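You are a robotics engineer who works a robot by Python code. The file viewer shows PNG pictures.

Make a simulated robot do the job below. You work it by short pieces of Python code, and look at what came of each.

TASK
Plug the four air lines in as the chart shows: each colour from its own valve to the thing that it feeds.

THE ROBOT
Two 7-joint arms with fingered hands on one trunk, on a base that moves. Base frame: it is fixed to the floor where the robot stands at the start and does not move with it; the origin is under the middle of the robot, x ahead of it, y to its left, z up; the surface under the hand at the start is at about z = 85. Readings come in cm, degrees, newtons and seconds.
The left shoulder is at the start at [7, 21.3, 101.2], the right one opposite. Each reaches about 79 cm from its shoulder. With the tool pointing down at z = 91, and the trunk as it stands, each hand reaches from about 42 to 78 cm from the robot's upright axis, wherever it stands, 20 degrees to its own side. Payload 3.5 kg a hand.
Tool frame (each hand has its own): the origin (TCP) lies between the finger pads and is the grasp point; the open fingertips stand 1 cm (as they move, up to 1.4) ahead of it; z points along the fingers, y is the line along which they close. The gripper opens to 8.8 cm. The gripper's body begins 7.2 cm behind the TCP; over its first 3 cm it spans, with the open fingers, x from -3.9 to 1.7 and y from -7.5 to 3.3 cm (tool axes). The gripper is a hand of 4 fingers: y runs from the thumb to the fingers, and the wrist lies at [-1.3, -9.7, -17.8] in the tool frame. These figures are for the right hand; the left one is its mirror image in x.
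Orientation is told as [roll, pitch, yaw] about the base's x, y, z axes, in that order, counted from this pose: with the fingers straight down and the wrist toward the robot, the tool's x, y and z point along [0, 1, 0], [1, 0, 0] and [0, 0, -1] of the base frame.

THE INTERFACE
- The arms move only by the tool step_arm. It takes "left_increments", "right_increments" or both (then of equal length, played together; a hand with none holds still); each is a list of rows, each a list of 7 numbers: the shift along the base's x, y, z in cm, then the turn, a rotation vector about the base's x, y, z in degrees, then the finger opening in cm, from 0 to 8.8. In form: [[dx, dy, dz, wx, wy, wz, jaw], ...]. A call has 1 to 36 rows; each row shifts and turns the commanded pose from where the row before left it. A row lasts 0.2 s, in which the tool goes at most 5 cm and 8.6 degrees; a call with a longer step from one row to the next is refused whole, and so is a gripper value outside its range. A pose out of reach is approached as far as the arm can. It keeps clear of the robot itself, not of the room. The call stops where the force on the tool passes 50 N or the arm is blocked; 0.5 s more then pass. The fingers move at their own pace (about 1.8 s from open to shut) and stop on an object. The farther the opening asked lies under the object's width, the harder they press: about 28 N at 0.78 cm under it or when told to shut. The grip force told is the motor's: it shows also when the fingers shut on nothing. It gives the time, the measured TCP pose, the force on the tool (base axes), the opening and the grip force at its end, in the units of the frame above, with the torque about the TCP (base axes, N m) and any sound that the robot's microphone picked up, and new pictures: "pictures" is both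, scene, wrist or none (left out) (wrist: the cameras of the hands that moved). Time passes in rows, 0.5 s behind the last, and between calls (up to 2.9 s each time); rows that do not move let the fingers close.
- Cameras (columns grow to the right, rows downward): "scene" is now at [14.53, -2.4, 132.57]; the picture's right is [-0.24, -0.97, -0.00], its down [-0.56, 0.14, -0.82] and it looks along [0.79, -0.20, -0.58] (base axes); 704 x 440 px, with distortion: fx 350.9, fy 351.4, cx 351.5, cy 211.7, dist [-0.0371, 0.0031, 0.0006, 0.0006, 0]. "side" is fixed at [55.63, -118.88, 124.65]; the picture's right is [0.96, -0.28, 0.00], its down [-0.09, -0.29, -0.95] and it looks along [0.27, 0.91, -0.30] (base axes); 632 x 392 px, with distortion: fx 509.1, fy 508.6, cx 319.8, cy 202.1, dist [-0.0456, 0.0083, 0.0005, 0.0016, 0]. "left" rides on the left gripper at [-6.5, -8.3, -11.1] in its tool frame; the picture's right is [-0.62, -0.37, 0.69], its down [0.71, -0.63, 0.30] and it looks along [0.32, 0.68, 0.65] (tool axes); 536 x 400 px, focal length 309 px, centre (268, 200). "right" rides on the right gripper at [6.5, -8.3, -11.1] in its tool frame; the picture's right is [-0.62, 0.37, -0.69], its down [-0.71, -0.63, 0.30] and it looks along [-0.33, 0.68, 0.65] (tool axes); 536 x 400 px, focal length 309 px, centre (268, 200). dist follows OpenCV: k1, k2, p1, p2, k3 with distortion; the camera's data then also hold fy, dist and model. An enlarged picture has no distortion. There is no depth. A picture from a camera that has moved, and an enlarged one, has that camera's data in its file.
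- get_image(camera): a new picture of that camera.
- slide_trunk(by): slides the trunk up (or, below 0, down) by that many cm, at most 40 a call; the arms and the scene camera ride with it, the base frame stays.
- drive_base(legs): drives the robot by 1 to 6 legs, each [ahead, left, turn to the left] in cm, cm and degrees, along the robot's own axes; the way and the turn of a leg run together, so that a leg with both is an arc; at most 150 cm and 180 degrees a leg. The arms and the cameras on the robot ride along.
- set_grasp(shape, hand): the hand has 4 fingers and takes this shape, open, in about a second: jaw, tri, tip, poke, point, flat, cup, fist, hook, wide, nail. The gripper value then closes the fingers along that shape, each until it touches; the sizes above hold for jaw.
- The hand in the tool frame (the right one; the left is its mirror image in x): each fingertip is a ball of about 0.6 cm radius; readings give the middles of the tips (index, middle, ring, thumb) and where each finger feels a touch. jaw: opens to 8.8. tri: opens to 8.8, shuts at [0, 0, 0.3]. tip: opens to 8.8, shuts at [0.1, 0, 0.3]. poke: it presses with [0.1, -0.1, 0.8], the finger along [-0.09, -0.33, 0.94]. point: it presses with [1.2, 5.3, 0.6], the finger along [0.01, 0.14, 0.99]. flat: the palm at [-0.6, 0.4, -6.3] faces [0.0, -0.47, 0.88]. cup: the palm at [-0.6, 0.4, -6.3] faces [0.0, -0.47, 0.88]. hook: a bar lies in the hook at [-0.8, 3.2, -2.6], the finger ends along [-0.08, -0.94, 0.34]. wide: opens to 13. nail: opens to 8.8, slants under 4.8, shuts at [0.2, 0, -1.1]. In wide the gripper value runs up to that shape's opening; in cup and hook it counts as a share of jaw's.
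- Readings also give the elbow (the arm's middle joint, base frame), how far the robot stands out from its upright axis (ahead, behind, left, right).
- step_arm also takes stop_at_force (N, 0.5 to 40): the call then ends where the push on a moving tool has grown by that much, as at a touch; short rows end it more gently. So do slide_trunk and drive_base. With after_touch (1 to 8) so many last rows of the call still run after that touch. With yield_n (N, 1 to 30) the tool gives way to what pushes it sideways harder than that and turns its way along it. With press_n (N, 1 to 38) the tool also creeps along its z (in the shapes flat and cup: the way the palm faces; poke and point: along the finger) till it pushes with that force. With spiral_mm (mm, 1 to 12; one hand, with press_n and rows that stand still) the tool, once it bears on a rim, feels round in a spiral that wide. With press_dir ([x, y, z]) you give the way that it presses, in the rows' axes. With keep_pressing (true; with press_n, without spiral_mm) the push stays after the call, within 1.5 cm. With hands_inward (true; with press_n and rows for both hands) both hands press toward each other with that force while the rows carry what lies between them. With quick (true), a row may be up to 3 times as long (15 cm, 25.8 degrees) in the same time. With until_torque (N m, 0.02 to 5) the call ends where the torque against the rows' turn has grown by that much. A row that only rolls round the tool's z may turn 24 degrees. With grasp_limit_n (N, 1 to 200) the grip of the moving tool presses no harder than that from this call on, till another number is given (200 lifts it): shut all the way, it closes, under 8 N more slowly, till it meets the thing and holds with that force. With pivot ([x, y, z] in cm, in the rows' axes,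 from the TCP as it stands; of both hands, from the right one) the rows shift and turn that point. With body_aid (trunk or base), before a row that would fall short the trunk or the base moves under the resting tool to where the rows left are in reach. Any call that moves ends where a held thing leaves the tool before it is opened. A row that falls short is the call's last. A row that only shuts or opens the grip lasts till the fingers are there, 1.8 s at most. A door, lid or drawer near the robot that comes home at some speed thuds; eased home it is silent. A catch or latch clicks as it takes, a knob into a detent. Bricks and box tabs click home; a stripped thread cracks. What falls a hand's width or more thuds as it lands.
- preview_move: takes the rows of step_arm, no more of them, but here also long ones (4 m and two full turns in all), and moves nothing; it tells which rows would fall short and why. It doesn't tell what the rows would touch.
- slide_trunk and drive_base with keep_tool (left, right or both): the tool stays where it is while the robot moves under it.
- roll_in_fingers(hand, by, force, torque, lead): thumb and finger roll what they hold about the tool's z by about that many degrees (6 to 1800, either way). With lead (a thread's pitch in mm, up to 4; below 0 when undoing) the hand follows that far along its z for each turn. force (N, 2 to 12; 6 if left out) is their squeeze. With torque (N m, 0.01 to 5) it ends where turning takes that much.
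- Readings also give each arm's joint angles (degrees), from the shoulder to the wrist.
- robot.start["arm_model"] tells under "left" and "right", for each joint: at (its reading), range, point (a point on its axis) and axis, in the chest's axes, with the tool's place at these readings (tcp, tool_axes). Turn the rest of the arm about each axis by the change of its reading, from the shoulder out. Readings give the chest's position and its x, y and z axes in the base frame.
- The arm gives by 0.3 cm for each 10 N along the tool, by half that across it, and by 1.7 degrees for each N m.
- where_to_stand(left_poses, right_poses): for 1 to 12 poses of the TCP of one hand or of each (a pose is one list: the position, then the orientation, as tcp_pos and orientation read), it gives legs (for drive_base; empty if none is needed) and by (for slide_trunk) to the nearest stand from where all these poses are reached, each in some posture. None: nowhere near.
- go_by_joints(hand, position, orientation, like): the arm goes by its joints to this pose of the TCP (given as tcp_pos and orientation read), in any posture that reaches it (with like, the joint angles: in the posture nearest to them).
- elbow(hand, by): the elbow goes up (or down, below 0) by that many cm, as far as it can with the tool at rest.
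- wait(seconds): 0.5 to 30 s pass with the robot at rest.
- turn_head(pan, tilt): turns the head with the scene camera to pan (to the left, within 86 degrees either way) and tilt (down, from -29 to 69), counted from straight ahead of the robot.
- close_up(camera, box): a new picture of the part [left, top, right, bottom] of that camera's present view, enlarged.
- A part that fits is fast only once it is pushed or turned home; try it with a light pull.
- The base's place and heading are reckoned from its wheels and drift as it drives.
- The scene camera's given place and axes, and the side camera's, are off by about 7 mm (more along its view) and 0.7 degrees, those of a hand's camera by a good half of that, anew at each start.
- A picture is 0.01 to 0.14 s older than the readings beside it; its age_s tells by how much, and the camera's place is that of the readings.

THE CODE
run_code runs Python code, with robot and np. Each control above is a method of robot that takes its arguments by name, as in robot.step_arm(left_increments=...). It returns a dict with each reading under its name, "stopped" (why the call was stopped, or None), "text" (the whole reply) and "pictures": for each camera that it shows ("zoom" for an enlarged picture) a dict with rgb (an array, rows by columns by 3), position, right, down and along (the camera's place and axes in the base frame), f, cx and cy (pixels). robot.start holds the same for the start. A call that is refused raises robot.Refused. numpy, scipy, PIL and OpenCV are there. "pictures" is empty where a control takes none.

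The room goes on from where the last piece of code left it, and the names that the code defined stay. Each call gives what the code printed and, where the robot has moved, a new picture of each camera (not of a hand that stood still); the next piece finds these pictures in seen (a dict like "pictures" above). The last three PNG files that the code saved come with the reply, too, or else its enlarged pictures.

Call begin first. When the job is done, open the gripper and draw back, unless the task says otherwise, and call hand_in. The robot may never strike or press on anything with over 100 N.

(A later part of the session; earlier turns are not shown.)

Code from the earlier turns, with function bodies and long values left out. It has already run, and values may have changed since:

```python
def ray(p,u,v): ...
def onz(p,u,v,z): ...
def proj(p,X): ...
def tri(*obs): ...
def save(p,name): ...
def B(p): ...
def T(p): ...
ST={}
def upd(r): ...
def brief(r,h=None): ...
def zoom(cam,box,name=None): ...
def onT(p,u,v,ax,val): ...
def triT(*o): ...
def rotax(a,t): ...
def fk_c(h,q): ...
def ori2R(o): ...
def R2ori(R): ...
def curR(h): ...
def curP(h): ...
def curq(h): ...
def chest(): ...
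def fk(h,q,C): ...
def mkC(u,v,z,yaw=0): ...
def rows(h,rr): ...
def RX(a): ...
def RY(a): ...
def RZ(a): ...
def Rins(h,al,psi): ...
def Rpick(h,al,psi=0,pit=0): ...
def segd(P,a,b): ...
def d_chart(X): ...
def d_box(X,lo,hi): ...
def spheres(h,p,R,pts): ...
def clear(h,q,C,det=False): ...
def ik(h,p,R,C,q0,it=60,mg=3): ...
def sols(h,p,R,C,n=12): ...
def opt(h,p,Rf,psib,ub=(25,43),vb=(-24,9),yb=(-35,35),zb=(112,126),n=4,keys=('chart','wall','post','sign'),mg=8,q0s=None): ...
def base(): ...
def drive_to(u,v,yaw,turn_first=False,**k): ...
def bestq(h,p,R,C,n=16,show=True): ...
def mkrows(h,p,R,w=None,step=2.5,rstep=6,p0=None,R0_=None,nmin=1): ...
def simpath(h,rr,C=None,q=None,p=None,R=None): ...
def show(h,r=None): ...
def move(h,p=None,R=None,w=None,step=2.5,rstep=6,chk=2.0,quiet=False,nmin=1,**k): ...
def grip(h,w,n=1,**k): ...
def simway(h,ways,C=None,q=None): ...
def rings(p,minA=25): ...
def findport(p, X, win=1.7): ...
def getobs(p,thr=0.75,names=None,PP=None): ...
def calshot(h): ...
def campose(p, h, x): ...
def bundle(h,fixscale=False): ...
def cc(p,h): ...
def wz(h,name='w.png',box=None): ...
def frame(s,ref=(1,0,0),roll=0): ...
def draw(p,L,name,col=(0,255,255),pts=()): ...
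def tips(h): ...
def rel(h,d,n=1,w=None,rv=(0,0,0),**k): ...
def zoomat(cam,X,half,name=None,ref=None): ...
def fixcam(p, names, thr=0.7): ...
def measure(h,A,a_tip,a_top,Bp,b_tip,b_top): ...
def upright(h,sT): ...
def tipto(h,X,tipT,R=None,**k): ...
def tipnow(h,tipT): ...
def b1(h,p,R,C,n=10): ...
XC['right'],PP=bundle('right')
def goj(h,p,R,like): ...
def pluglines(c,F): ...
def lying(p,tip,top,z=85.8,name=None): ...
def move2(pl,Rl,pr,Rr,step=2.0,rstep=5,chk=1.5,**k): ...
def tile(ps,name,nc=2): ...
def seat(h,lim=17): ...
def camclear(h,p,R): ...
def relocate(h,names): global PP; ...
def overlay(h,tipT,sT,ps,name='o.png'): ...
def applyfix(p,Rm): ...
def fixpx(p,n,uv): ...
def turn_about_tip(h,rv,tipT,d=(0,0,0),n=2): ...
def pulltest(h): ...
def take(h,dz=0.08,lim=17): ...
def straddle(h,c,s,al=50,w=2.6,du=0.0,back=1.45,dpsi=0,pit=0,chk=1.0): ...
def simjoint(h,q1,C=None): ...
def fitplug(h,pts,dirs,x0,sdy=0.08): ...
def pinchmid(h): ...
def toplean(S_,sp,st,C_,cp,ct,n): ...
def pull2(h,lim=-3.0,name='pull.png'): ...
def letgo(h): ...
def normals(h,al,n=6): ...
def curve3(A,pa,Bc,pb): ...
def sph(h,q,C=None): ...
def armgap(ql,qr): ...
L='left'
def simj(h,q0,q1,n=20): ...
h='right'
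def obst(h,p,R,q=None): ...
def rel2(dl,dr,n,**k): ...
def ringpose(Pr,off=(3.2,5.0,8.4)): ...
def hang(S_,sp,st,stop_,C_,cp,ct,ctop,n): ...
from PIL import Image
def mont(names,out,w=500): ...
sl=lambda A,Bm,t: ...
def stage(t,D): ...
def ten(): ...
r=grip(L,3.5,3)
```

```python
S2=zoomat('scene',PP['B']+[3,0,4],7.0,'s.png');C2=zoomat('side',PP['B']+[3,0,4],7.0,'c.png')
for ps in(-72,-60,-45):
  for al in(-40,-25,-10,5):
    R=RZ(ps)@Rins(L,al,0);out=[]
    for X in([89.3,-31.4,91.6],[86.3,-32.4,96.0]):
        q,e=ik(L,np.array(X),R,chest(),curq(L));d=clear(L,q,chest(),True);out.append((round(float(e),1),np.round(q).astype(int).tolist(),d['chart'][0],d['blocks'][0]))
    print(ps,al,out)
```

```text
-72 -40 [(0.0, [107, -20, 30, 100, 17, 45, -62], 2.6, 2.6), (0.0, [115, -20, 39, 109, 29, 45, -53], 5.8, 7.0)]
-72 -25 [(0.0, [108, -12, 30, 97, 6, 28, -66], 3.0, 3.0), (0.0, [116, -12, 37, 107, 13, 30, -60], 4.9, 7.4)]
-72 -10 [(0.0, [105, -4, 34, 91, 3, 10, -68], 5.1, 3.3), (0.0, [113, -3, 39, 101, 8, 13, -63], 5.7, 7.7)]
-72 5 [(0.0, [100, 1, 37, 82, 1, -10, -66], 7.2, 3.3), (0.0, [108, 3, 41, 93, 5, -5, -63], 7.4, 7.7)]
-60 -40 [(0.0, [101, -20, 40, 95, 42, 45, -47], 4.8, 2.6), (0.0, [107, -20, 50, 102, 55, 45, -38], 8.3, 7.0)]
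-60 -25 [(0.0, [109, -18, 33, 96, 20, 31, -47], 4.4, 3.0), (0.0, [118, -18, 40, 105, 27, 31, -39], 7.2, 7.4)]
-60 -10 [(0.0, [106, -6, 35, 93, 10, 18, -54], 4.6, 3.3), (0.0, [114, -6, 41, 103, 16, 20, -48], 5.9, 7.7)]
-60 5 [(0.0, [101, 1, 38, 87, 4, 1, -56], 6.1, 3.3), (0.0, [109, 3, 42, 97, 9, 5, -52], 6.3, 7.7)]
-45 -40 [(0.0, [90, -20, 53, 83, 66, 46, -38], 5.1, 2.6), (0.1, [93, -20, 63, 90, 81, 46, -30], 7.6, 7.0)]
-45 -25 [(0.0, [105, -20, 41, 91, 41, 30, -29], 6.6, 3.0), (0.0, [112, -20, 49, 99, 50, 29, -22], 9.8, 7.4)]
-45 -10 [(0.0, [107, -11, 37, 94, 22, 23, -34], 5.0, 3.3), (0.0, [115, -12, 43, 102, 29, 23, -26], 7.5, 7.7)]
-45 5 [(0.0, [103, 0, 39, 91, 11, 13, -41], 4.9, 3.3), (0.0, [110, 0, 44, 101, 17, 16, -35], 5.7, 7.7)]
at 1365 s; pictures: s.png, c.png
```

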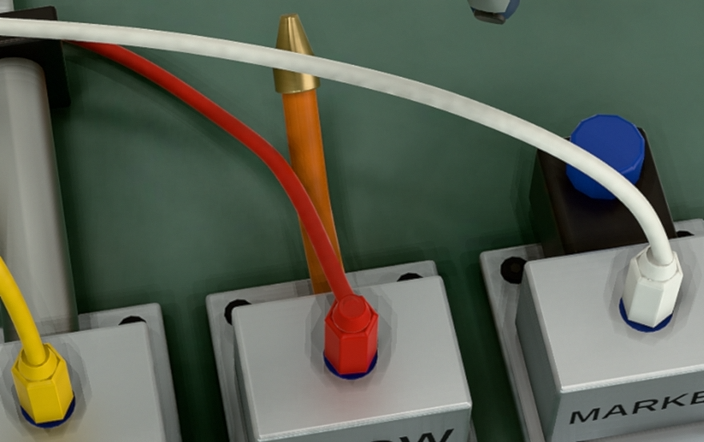

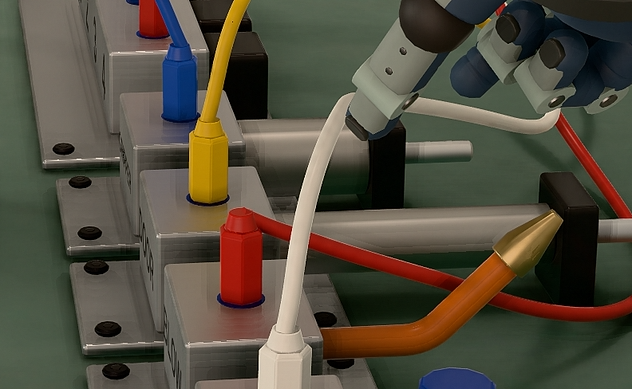

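```python
Sf=fixpx(S2,'B',(351,356));Cf=fixpx(C2,'B',(241,299))
Xr=curve3(Sf,[(335,275),(322,245),(308,212),(292,183),(270,153),(240,131),(200,104)],Cf,[(245,215),(280,230),(320,243),(360,254),(400,265),(440,279),(480,296),(520,308),(570,314)])
Xw=curve3(Sf,[(652,225),(625,190),(580,160),(520,127),(450,100),(380,80),(300,62),(200,44)],Cf,[(288,325),(293,275),(303,210),(318,155),(335,115),(355,98),(400,100),(440,110),(480,120),(530,125)])
Xy=np.array([[86.46,-21.89,94.54],[87.65,-21.04,98.56],[89.59,-19.54,99.94],[92.56,-17.34,99.42]])
for ps,al in((-62,-20),(-62,-30),(-55,-25),(-70,-25)):
    R=RZ(ps)@Rins(L,al,0);X=Xr[2]+1.3*R[:,2];q,e=ik(L,X,R,chest(),curq(L));S=sph(L,q)
    print(ps,al,X,np.round(q),'white',(np.linalg.norm(S[:,None,:3]-Xw[None],axis=2)-S[:,3:]).min().round(1),'yellow',(np.linalg.norm(S[:,None,:3]-Xy[None],axis=2)-S[:,3:]).min().round(1),clear(L,q,chest(),True)['chart'])
```

```text
(335, 275) [ 87.65 -32.23  92.49] 0.0
(322, 245) [ 89.17 -32.08  91.87] 0.0
(308, 212) [ 90.85 -31.92  91.25] 0.0
(292, 183) [ 92.48 -31.66  90.56] 0.0
(270, 153) [ 94.46 -31.23  89.48] 0.01
(240, 131) [ 96.22 -30.43  88.44] 0.0
(200, 104) [ 98.27 -29.26  87.43] 0.0
(652, 225) [ 86.19 -41.99  95.33] 0.0
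(625, 190) [ 86.63 -41.01  97.  ] 0.0
(580, 160) [ 87.27 -39.61  98.11] 0.0
(520, 127) [ 88.17 -37.87  99.02] 0.0
(450, 100) [ 89.47 -35.98  99.03] 0.01
(380, 80) [ 91.13 -34.17  98.17] 0.0
(300, 62) [ 93.03 -31.99  96.96] 0.0
(200, 44) [ 95.34 -29.07  95.4 ] 0.0
-62 -20 [ 91.24 -31.71  90.02] [105. -13.  31.  89.  11.  24. -55.] white -0.2 yellow 3.7 (4.1, 9)
-62 -30 [ 91.43 -31.61  90.12] [105. -20.  29.  91.  19.  32. -51.] white 0.0 yellow 4.5 (4.1, 9)
-55 -25 [ 91.3  -31.6   90.07] [105. -20.  31.  89.  23.  28. -42.] white -0.2 yellow 4.7 (5.0, 9)
-70 -25 [ 91.37 -31.73  90.07] [105. -14.  28.  91.   6.  26. -65.] white -0.1 yellow 3.4 (3.4, 9)
at 1365 s; pictures: none, as the robot has not moved
```

```python
RLk=RZ(-68)@Rins(L,-28,0);Xk=np.array([89.45,-32.05,91.75]);pmL=np.array([-0.05,-0.08,0.3])
for X in([83,-33,108],[83.5,-32.6,101],[87.6,-32.2,95.8],Xk-RLk@pmL):
    q,e=ik(L,np.array(X,float),RLk,chest(),curq(L));print(e,np.round(q),{k:v for k,v in clear(L,q,chest(),True).items() if v[0]<8},armgap(q,curq(h)))
move(L,[83,-33,108],RLk,w=2.2,step=1.0,rstep=3,stop_at_force=4)
move(L,[83.5,-32.6,101],RLk,step=0.8,stop_at_force=3)
move(L,[87.4,-32.2,96.0],RLk,step=0.5,stop_at_force=3)
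S_=zoomat('scene',PP['B']+[3,0,4],7.0,'s.png');C_=zoomat('side',PP['B']+[3,0,4],7.0,'c.png');Lz=cc(zoom('left',[150,130,400,316],'l.png'),'left')
```

```text
0 [138. -11.  53. 119.  30.  22. -40.] {} (15.7, (np.int64(20), np.int64(20)))
0 [127. -15.  45. 116.  27.  32. -43.] {'chart': (7.2, 11)} (15.6, (np.int64(18), np.int64(20)))
0 [117. -16.  36. 105.  18.  32. -53.] {'chart': (5.5, 10), 'blocks': (7.1, 20)} (15.4, (np.int64(18), np.int64(20)))
0 [110. -17.  31.  97.  13.  32. -57.] {'chart': (4.1, 9), 'blocks': (3.4, 20)} (16.5, (np.int64(18), np.int64(20)))
left p [ 82.92 -32.96 107.76] F [ 0.39  0.07 -0.3 ] M [0.01 0.   0.  ] w 2.22 g 0.0 q [138. -10.  53. 119.  31.  22. -40.] {'chart': 11.4}
  > left joints allow a turn about the tool's z of: [70.0, -10.0]
left p [ 83.48 -32.61 100.82] F [ 0.72 -0.08 -0.1 ] M [ 0.04  0.03 -0.01] w 2.22 g 0.0 q [124. -12.  49. 116.  32.  33. -45.] {'chart': 7.2}
  > left joints allow a turn about the tool's z of: [70.0, -20.0]
left p [ 87.38 -32.1   96.29] F [-0.28 -0.15 -0.4 ] M [-0.02 -0.    0.  ] w 2.22 g 0.0 q [115. -12.  40. 106.  21.  33. -56.] {'chart': 5.6, 'blocks': 7.8}
  > left joints allow a turn about the tool's z of: [60.0, -40.0]
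at 1376 s; pictures: scene, left, side, s.png, c.png, l.png
```

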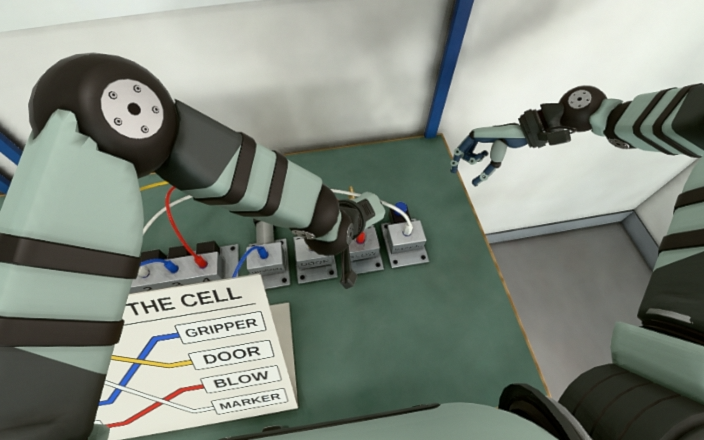

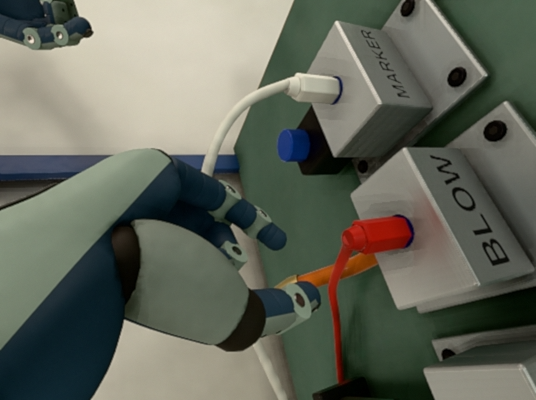

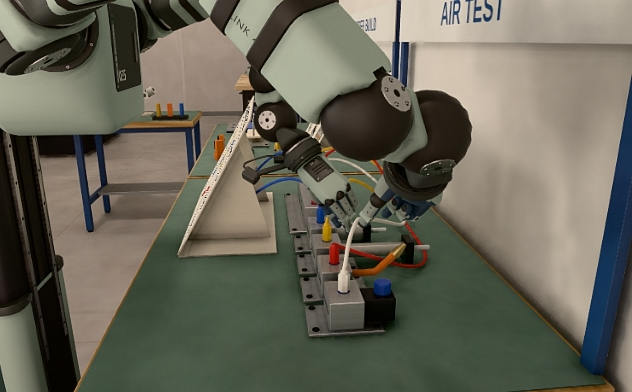

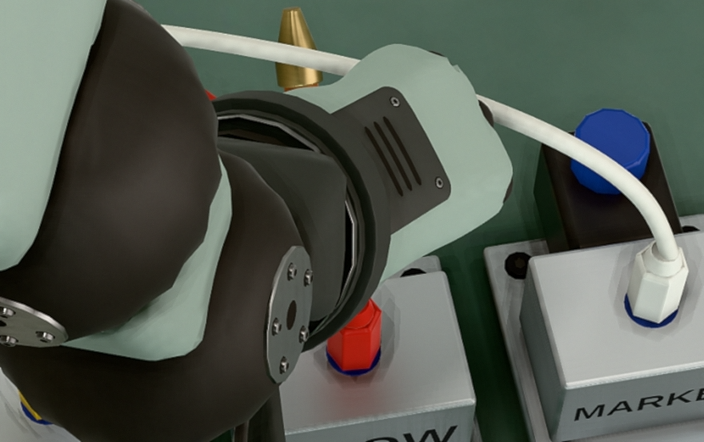

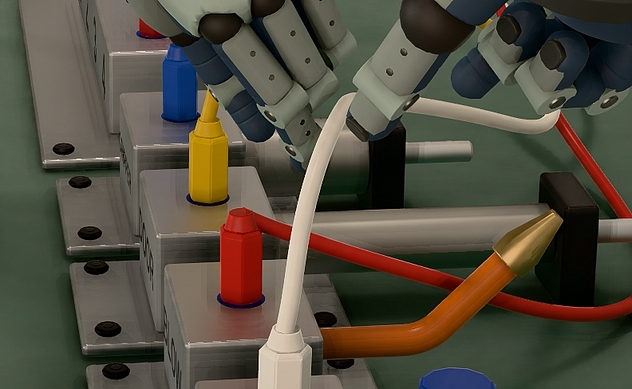

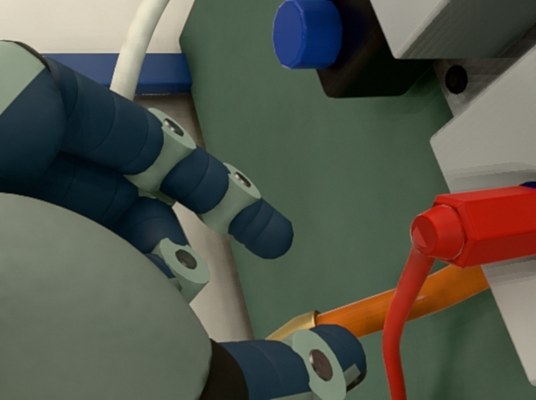

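```python
print('collar in left cam',proj(Lz,B(PP['B']+[0,0,3.3])),'hose',[proj(Lz,B(x)) for x in Xr[:4]])
move(L,Xk-RLk@pmL+[-0.3,0,0.0],RLk,step=0.4,stop_at_force=3)
C_=zoomat('side',PP['B']+[3,0,4],7.0,'c.png');Lz=cc(zoom('left',[190,170,400,350],'l.png'),'left');print(tips(L))
```

```text
collar in left cam [417.79 229.41] hose [array([411.75, 261.76]), array([401.95, 282.69]), array([391.02, 302.81]), array([385.21, 322.15])]
left p [ 89.2  -32.33  92.  ] F [-0.08 -0.12 -0.5 ] M [ 0.   -0.01  0.03] w 2.22 g 0.0 q [107. -11.  37.  98.  18.  34. -63.] {'chart': 3.6, 'table': 8.9, 'blocks': 3.6}
  > left joints allow a turn about the tool's z of: [60.0, -110.0]
[array([ 89.93, -33.88,  91.78]), array([ 88.64, -30.72,  91.88])]
at 1378 s; pictures: scene, left, side, c.png, l.png
```

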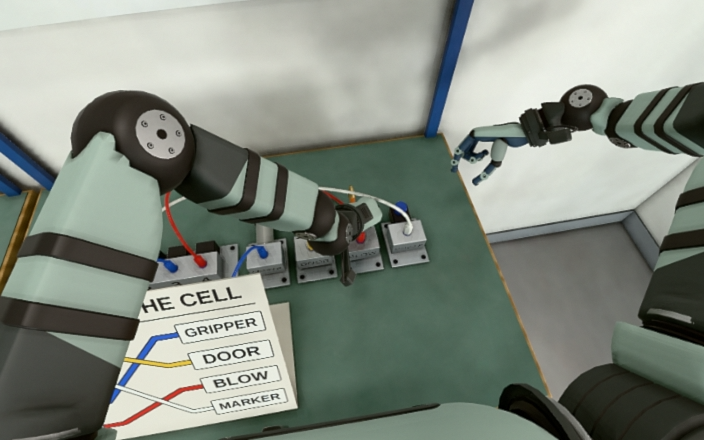

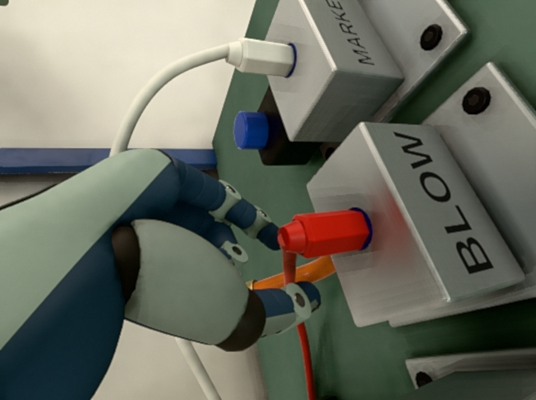

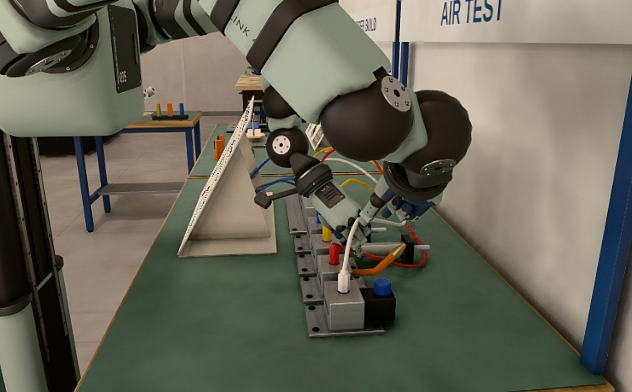

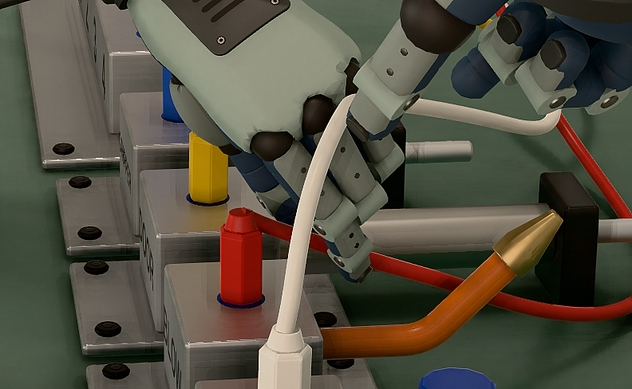

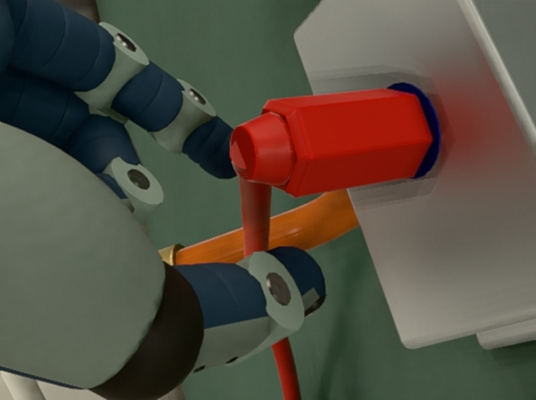

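```python
rel(L,0.3*RLk[:,2]+[0,0.1,0],n=2)
r=grip(L,0.0,4,grasp_limit_n=4);show(L,r);print(ST['left_fingertips'],ST.get('left_touch'))
C_=zoomat('side',PP['B']+[3,0,4],7.0,'c.png');Lz=cc(zoom('left',[190,170,400,350],'l.png'),'left');print(tips(L))
```

```text
left p [ 89.18 -32.13  91.66] F [ 0.31 -0.05  0.5 ] M [ 0.   -0.01 -0.01] w 2.22 g 0.0 q [106. -12.  37.  98.  18.  35. -63.] {'chart': 3.4, 'table': 8.6, 'blocks': 3.3}
  > left joints allow a turn about the tool's z of: [60.0, -90.0]
left p [ 89.14 -32.11  91.68] F [-1.34  0.68 -0.2 ] M [ 0.02 -0.04  0.01] w 0.0 g 4.7 q [106. -12.  37.  98.  18.  34. -63.] {'chart': 3.4, 'table': 8.6, 'blocks': 3.3}
  > left_mean force: [-0.56, 0.42, 0.13]
  > right_mean force: [-0.03, -0.17, -0.12]
  > left joints allow a turn about the tool's z of: [60.0, -90.0]
[[-0.13, 0.47, 0.34], [0.65, -0.32, -4.58], [2.07, -0.48, -5.16], [-0.01, -0.86, 0.32]] [None, None, [2.37, 0.33, -2.72], None]
[array([ 89.36, -32.53,  91.32]), array([ 88.94, -31.26,  91.39])]
at 1381 s; pictures: scene, left, side, c.png, l.png
```

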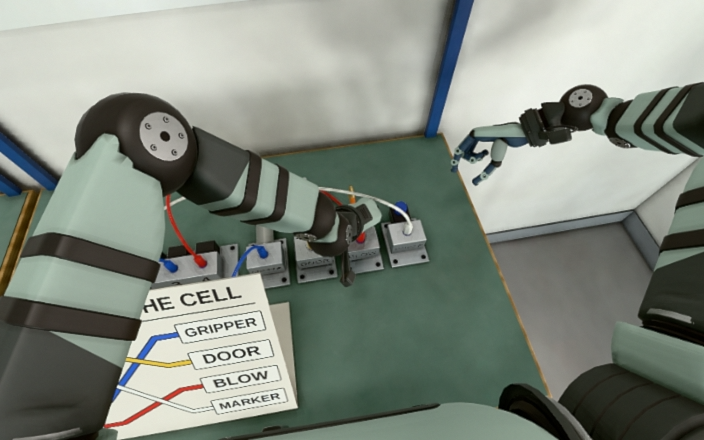

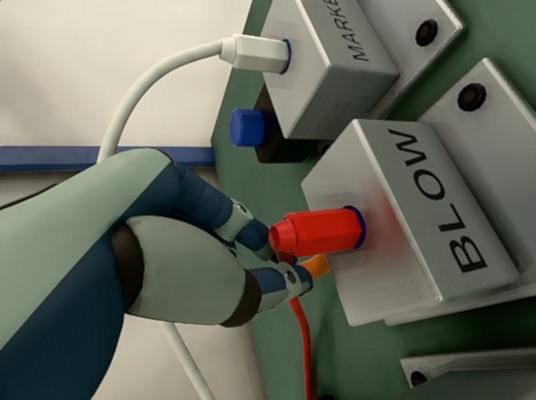

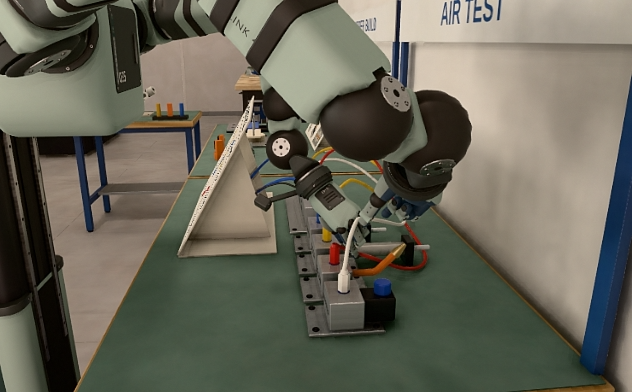

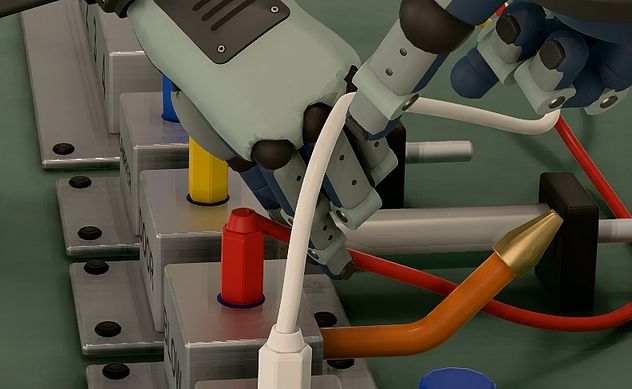

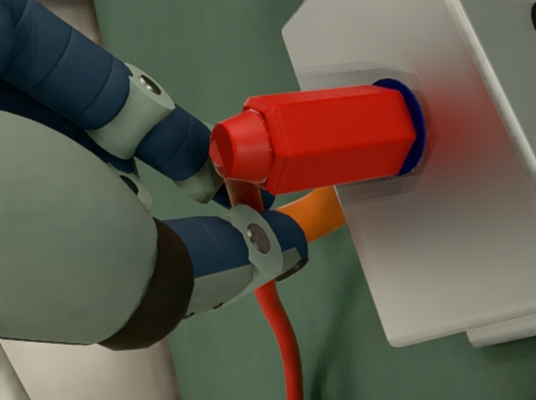

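```python
Cc=PP['B']+[0,0,3.25];hT=np.array([0,-0.2,-0.3])
x0=curP(L)+curR(L)@hT-Cc;rad=np.linalg.norm(x0);az=np.arctan2(x0[1],x0[0]);el0=np.degrees(np.arcsin(x0[2]/rad));print(x0,rad,np.degrees(az),el0)
def arc(el,R):
    global rad
    d=np.array([np.cos(np.radians(el))*np.cos(az),np.cos(np.radians(el))*np.sin(az),np.sin(np.radians(el))])
    r=move(L,Cc+rad*d-R@hT,R,step=0.25,rstep=1.5,stop_at_force=3.5,quiet=True)
    r2=robot.wait(seconds=0.5);upd(r2);f=T(r2.get('left_mean force',ST['left_force']));t=-float(f@d)
    print(el,'F',f,'tension',round(t,2),'rad',round(rad,2),'w',ST['left_width'])
    rad+=float(np.clip((0.6-t)*0.06,-0.2,0.06));return r['stopped']
for el in(-10,3,16,29,42):
    if arc(el,RLk): break
C_=zoomat('side',PP['B']+[3,0,4],7.0,'c.png');Lz=cc(zoom('left',[190,170,400,350],'l.png'),'left')
```

```text
[ 3.06  0.5  -1.41] 3.406814206277656 9.284959577492888 -24.366763284870235
-10 F [-0.46  0.37 -0.18] tension 0.36 rad 3.41 w 0.0
3 F [ 0.61  0.21 -0.62] tension -0.61 rad 3.42 w 0.0
16 F [-0.74  0.06 -0.66] tension 0.88 rad 3.48 w 0.0
29 F [ 1.54  0.56 -0.8 ] tension -1.02 rad 3.46 w 0.0
42 F [ 0.84  0.54 -0.63] tension -0.26 rad 3.52 w 0.0
at 1390 s; pictures: scene, left, side, c.png, l.png
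```

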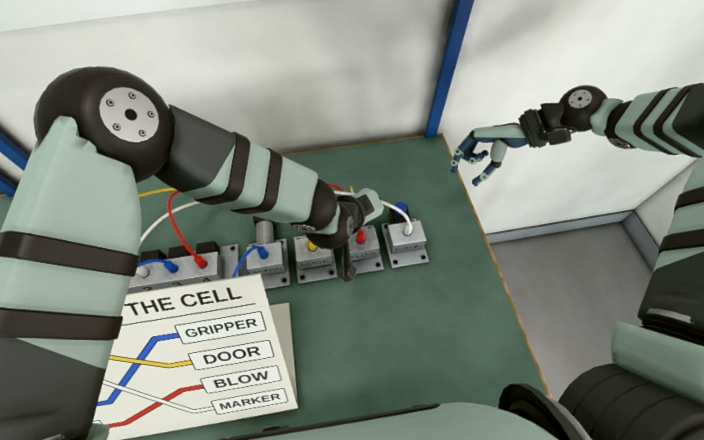

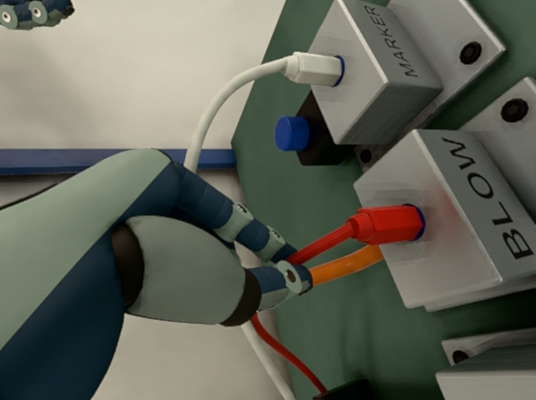

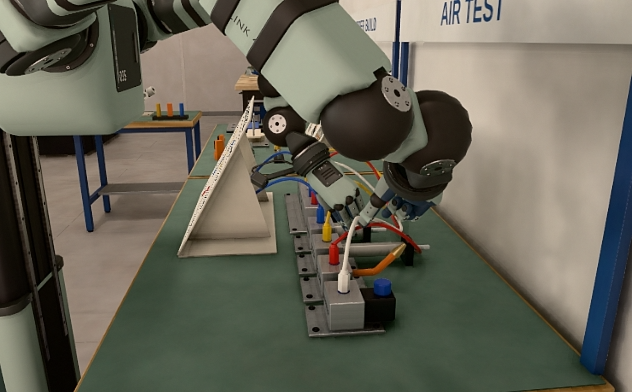

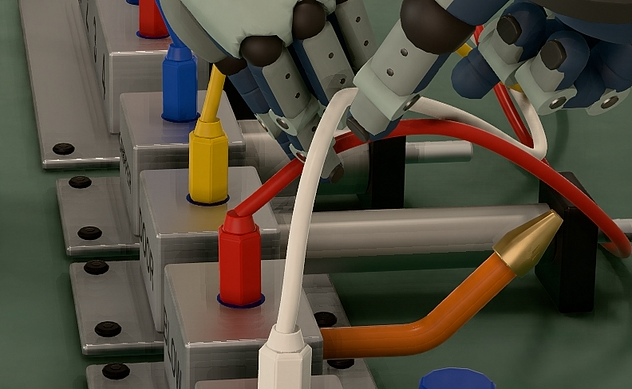

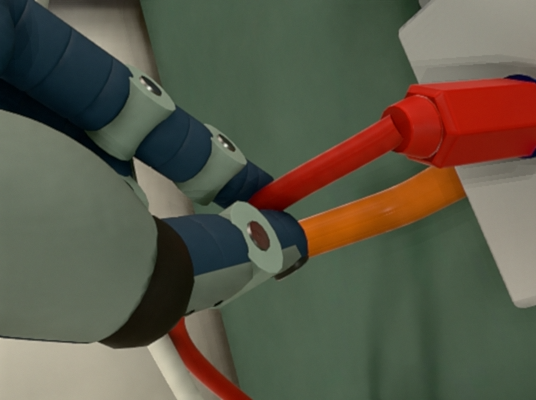

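```python
for el,al in((54,-32),(66,-36),(78,-40),(88,-42)):
    if arc(el,RZ(-68)@Rins(L,al,0)): break
show(L)
C_=zoomat('side',PP['B']+[3,0,4],7.0,'c.png');Lz=cc(zoom('left',[190,170,400,350],'l.png'),'left')
```

```text
54 F [2.24 0.13 0.39] tension -1.63 rad 3.58 w 0.0
66 F [1.79 0.36 0.95] tension -1.61 rad 3.64 w 0.0
78 F [1.15 0.38 0.45] tension -0.69 rad 3.7 w 0.0
88 F [ 0.73  0.51 -1.66] tension 1.63 rad 3.76 w 0.0
left p [ 86.15 -32.63  96.91] F [ 1.63 -0.02 -1.6 ] M [-0.01 -0.02  0.02] w 0.0 g 3.8 q [105. -12.  53. 108.  50.  50. -54.] {'chart': 6.9, 'blocks': 8.1}
at 1396 s; pictures: scene, left, side, c.png, l.png
```

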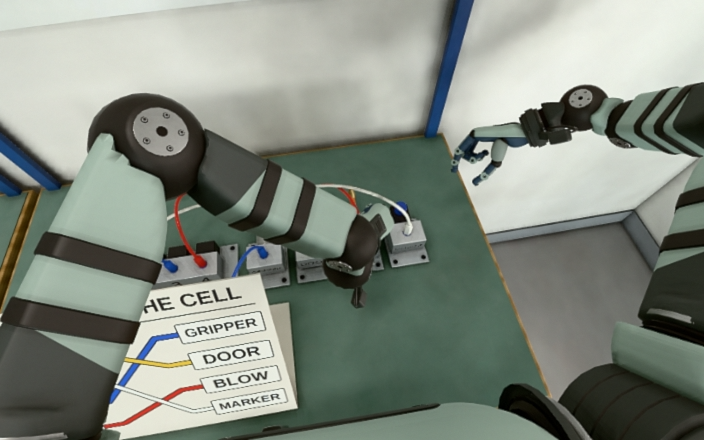

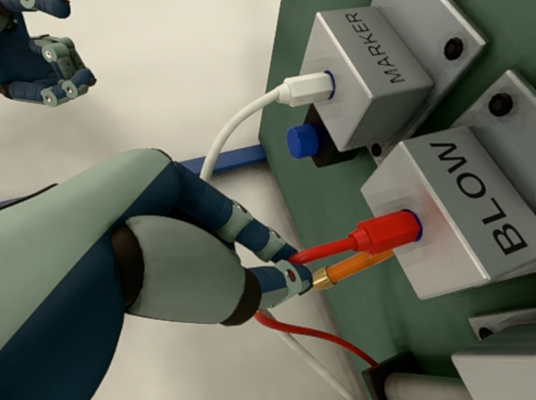

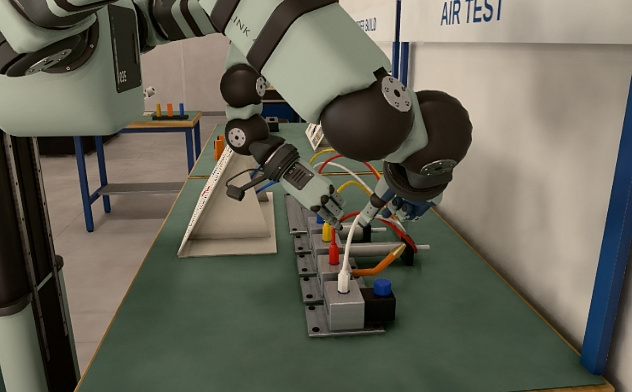

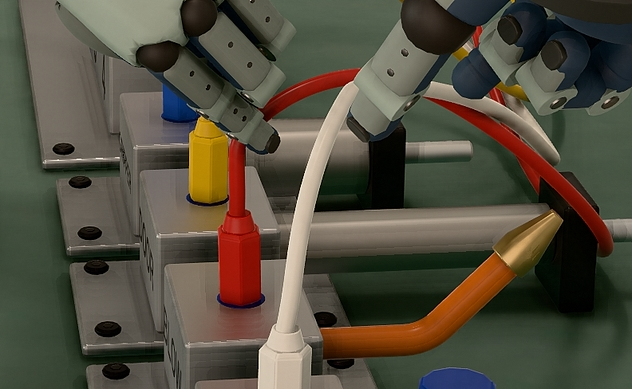

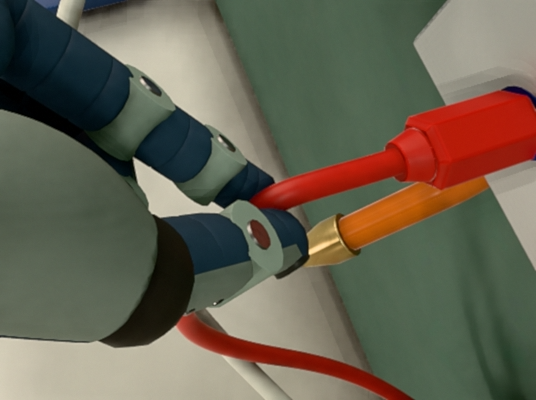

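```python
r=robot.wait(seconds=2);upd(r)
rad-=0.1
arc(76,RZ(-68)@Rins(L,-40,0))
r=grip(L,0.8,3);r=grip(L,2.4,3);show(L,r)
r=robot.wait(seconds=1);upd(r)
C_=zoomat('side',PP['B']+[3,0,4],7.0,'c.png');Lz=cc(zoom('left',[190,170,400,350],'l.png'),'left')
```

```text
76 F [ 0.1  -0.21  0.84] tension -0.83 rad 3.59 w 0.0
left p [ 86.93 -32.41  96.72] F [ 0.23 -0.16 -0.7 ] M [-0.02 -0.05 -0.02] w 2.54 g 0.0 q [104. -10.  52. 106.  44.  49. -59.] {'chart': 6.1, 'blocks': 7.8}
  > left_mean force: [0.19, -0.16, 0.09]
  > right_mean force: [0.08, -0.04, 0.01]
  > left joints allow a turn about the tool's z of: [70.0, -20.0]
at 1403 s; pictures: scene, left, side, c.png, l.png
```

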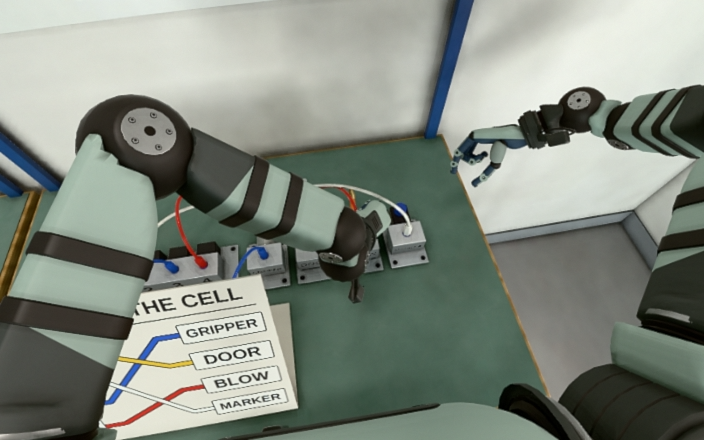

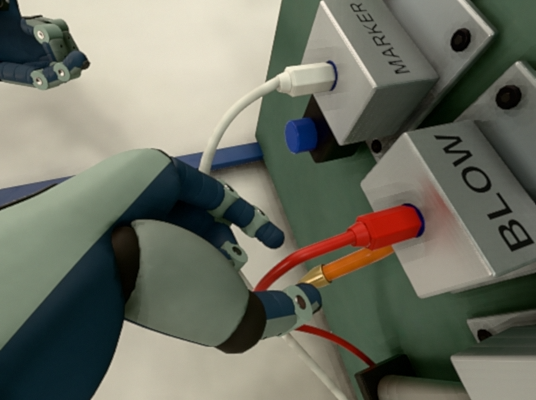

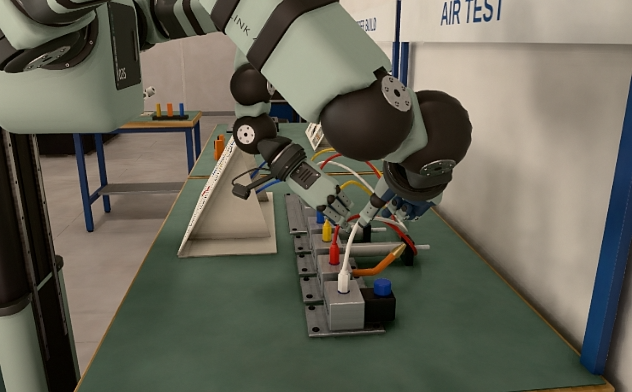

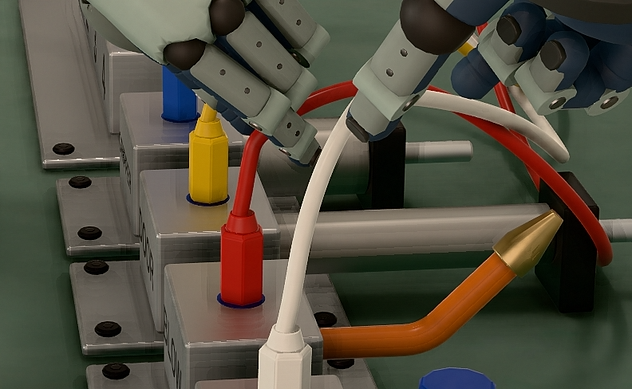

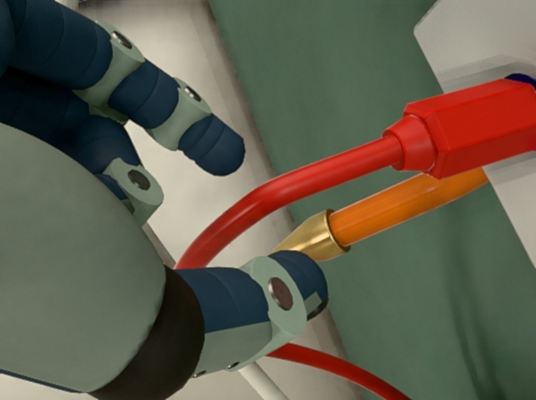

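```python
Rk=curR(L)
move(L,curP(L)-3.5*Rk[:,2]+[0,0,0.8],step=0.4,stop_at_force=3)
move(L,curP(L)+[0,0,8],RZ(-55)@Rins(L,-15,0),step=0.8,rstep=2.5,stop_at_force=3)
move(L,[84,-24,116],RZ(-35)@Rins(L,10,0),step=1.2,rstep=3,stop_at_force=4)
move(h,[84,-54,114],Rins(h,25,25),step=1.5,rstep=4,stop_at_force=5)
r=robot.wait(seconds=5);upd(r)
C_=zoomat('side',PP['B']+[5,0,4],10.0,'c.png');S_=zoom('scene',[180,130,460,305],'s.png')
```

```text
left p [ 84.83 -33.34 100.12] F [-0.02  0.1   0.6 ] M [ 0.02 -0.03  0.  ] w 2.54 g 0.0 q [108. -11.  59. 111.  55.  47. -50.] {'chart': 8.2, 'blocks': 11.3}
  > left joints allow a turn about the tool's z of: [80.0, -20.0]
left p [ 84.76 -33.14 108.4 ] F [-0.74  0.18  0.3 ] M [-0.06 -0.01  0.01] w 2.54 g 0.1 q [115.   3.  74. 110.  56.  19. -42.] {}
  > left joints allow a turn about the tool's z of: [100.0, -40.0]
left p [ 84.04 -24.26 115.94] F [-0.46 -0.28  0.3 ] M [-0.03 -0.02  0.01] w 2.54 g 0.1 q [119.  32.  82. 121.  56.   3. -26.] {'chart': 10.9}
  > left joints allow a turn about the tool's z of: [180.0, -100.0]
right p [ 83.88 -53.8  114.01] F [-0.36  0.34  0.1 ] M [0.03 0.02 0.  ] w 3.02 g 0.1 q [153.  25. -33. 109. -47. -31. -32.] {}
  > right joints allow a turn about the tool's z of: [280.0, -60.0]
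at 1424 s; pictures: scene, right, left, side, c.png, s.png
```

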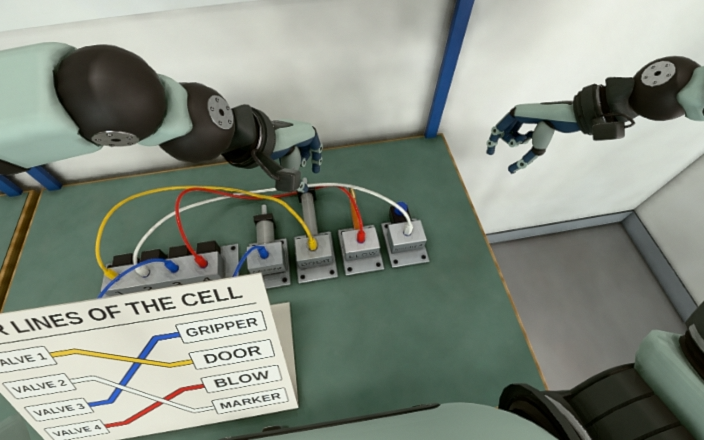

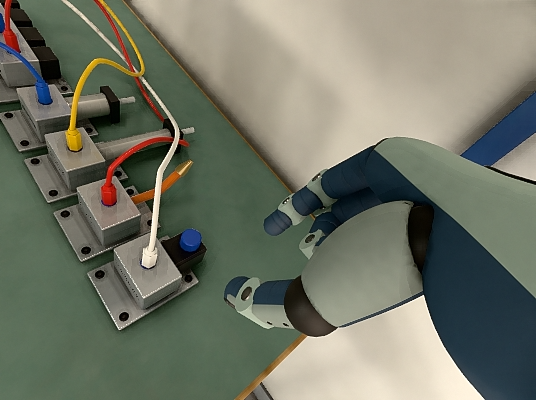

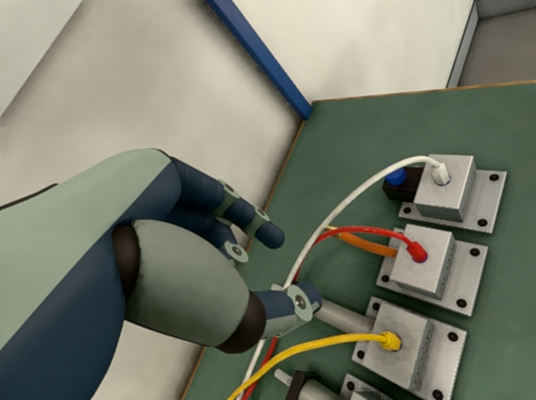

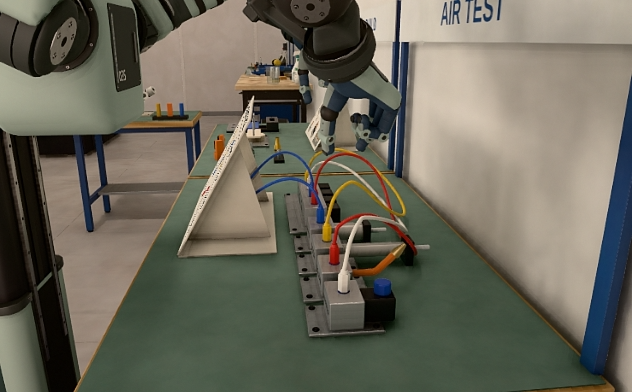

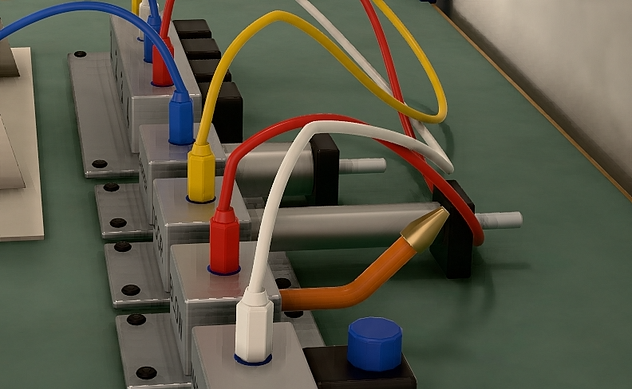

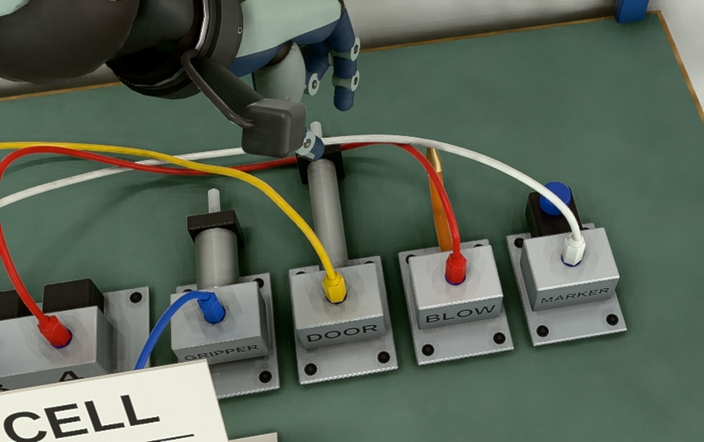

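```python
S_=zoomat('scene',(PP['V2']+PP['V3'])/2+[0,0,1.5],7.0,'s.png')
C_=zoomat('side',(PP['V2']+PP['V3'])/2+[0,0,1.5],5.0,'c.png')
S3=zoomat('scene',(PP['D']+PP['B'])/2+[0,0,1],11.5,'s3.png')
```

```text
at 1424 s; pictures: s.png, c.png, s3.png
```

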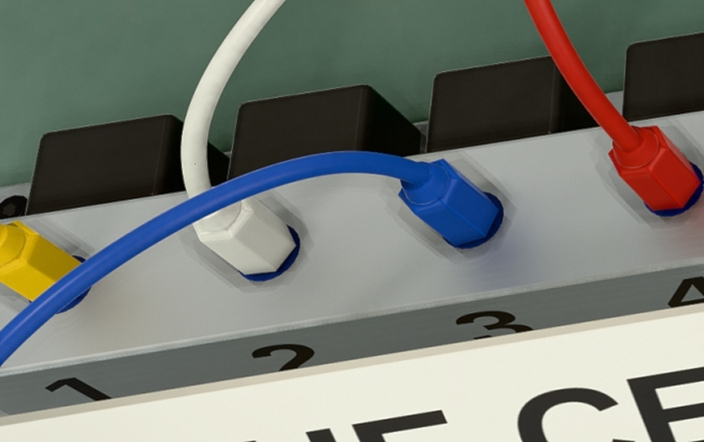

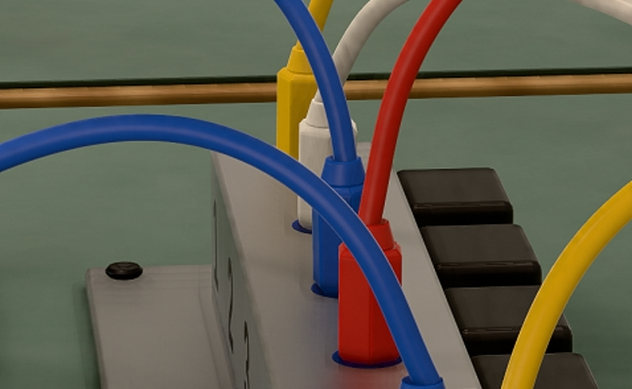

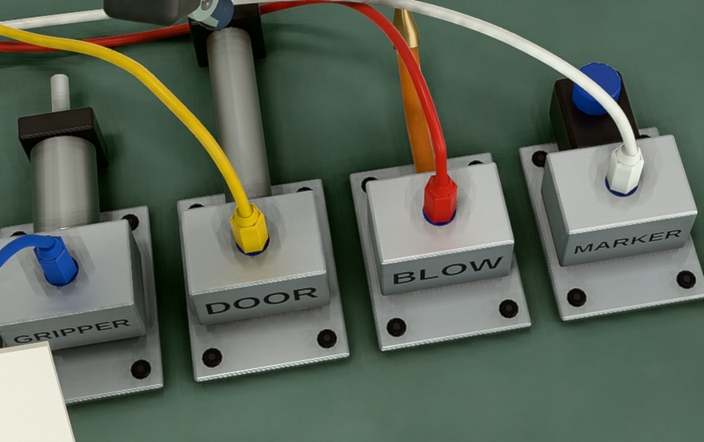

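```python
Cf=fixpx(C_,'V4',(367,358))
lines=[]
for k in('V1','V2','V3','V4'): lines+=pluglines(PP[k]+[0,0,0.02],frame(np.array([0,0,-1.]),np.array([1.,0,0])))
draw(Cf,lines,'o.png')
a=robot.start['pictures']['side']['rgb'].astype(float);b=robot.get_image(camera='side')['pictures']['side']['rgb'].astype(float)
im=np.concatenate([a[80:370,150:520],b[80:370,150:520]],1).astype(np.uint8);Image.fromarray(im).resize((1480,580),Image.BICUBIC).save('cmp.png')
d=np.abs(a-b).mean(2);Image.fromarray(np.clip(d*4,0,255).astype(np.uint8)).resize((1264,784)).save('d.png')
```

```text
at 1424 s; pictures: o.png, cmp.png, d.png
```

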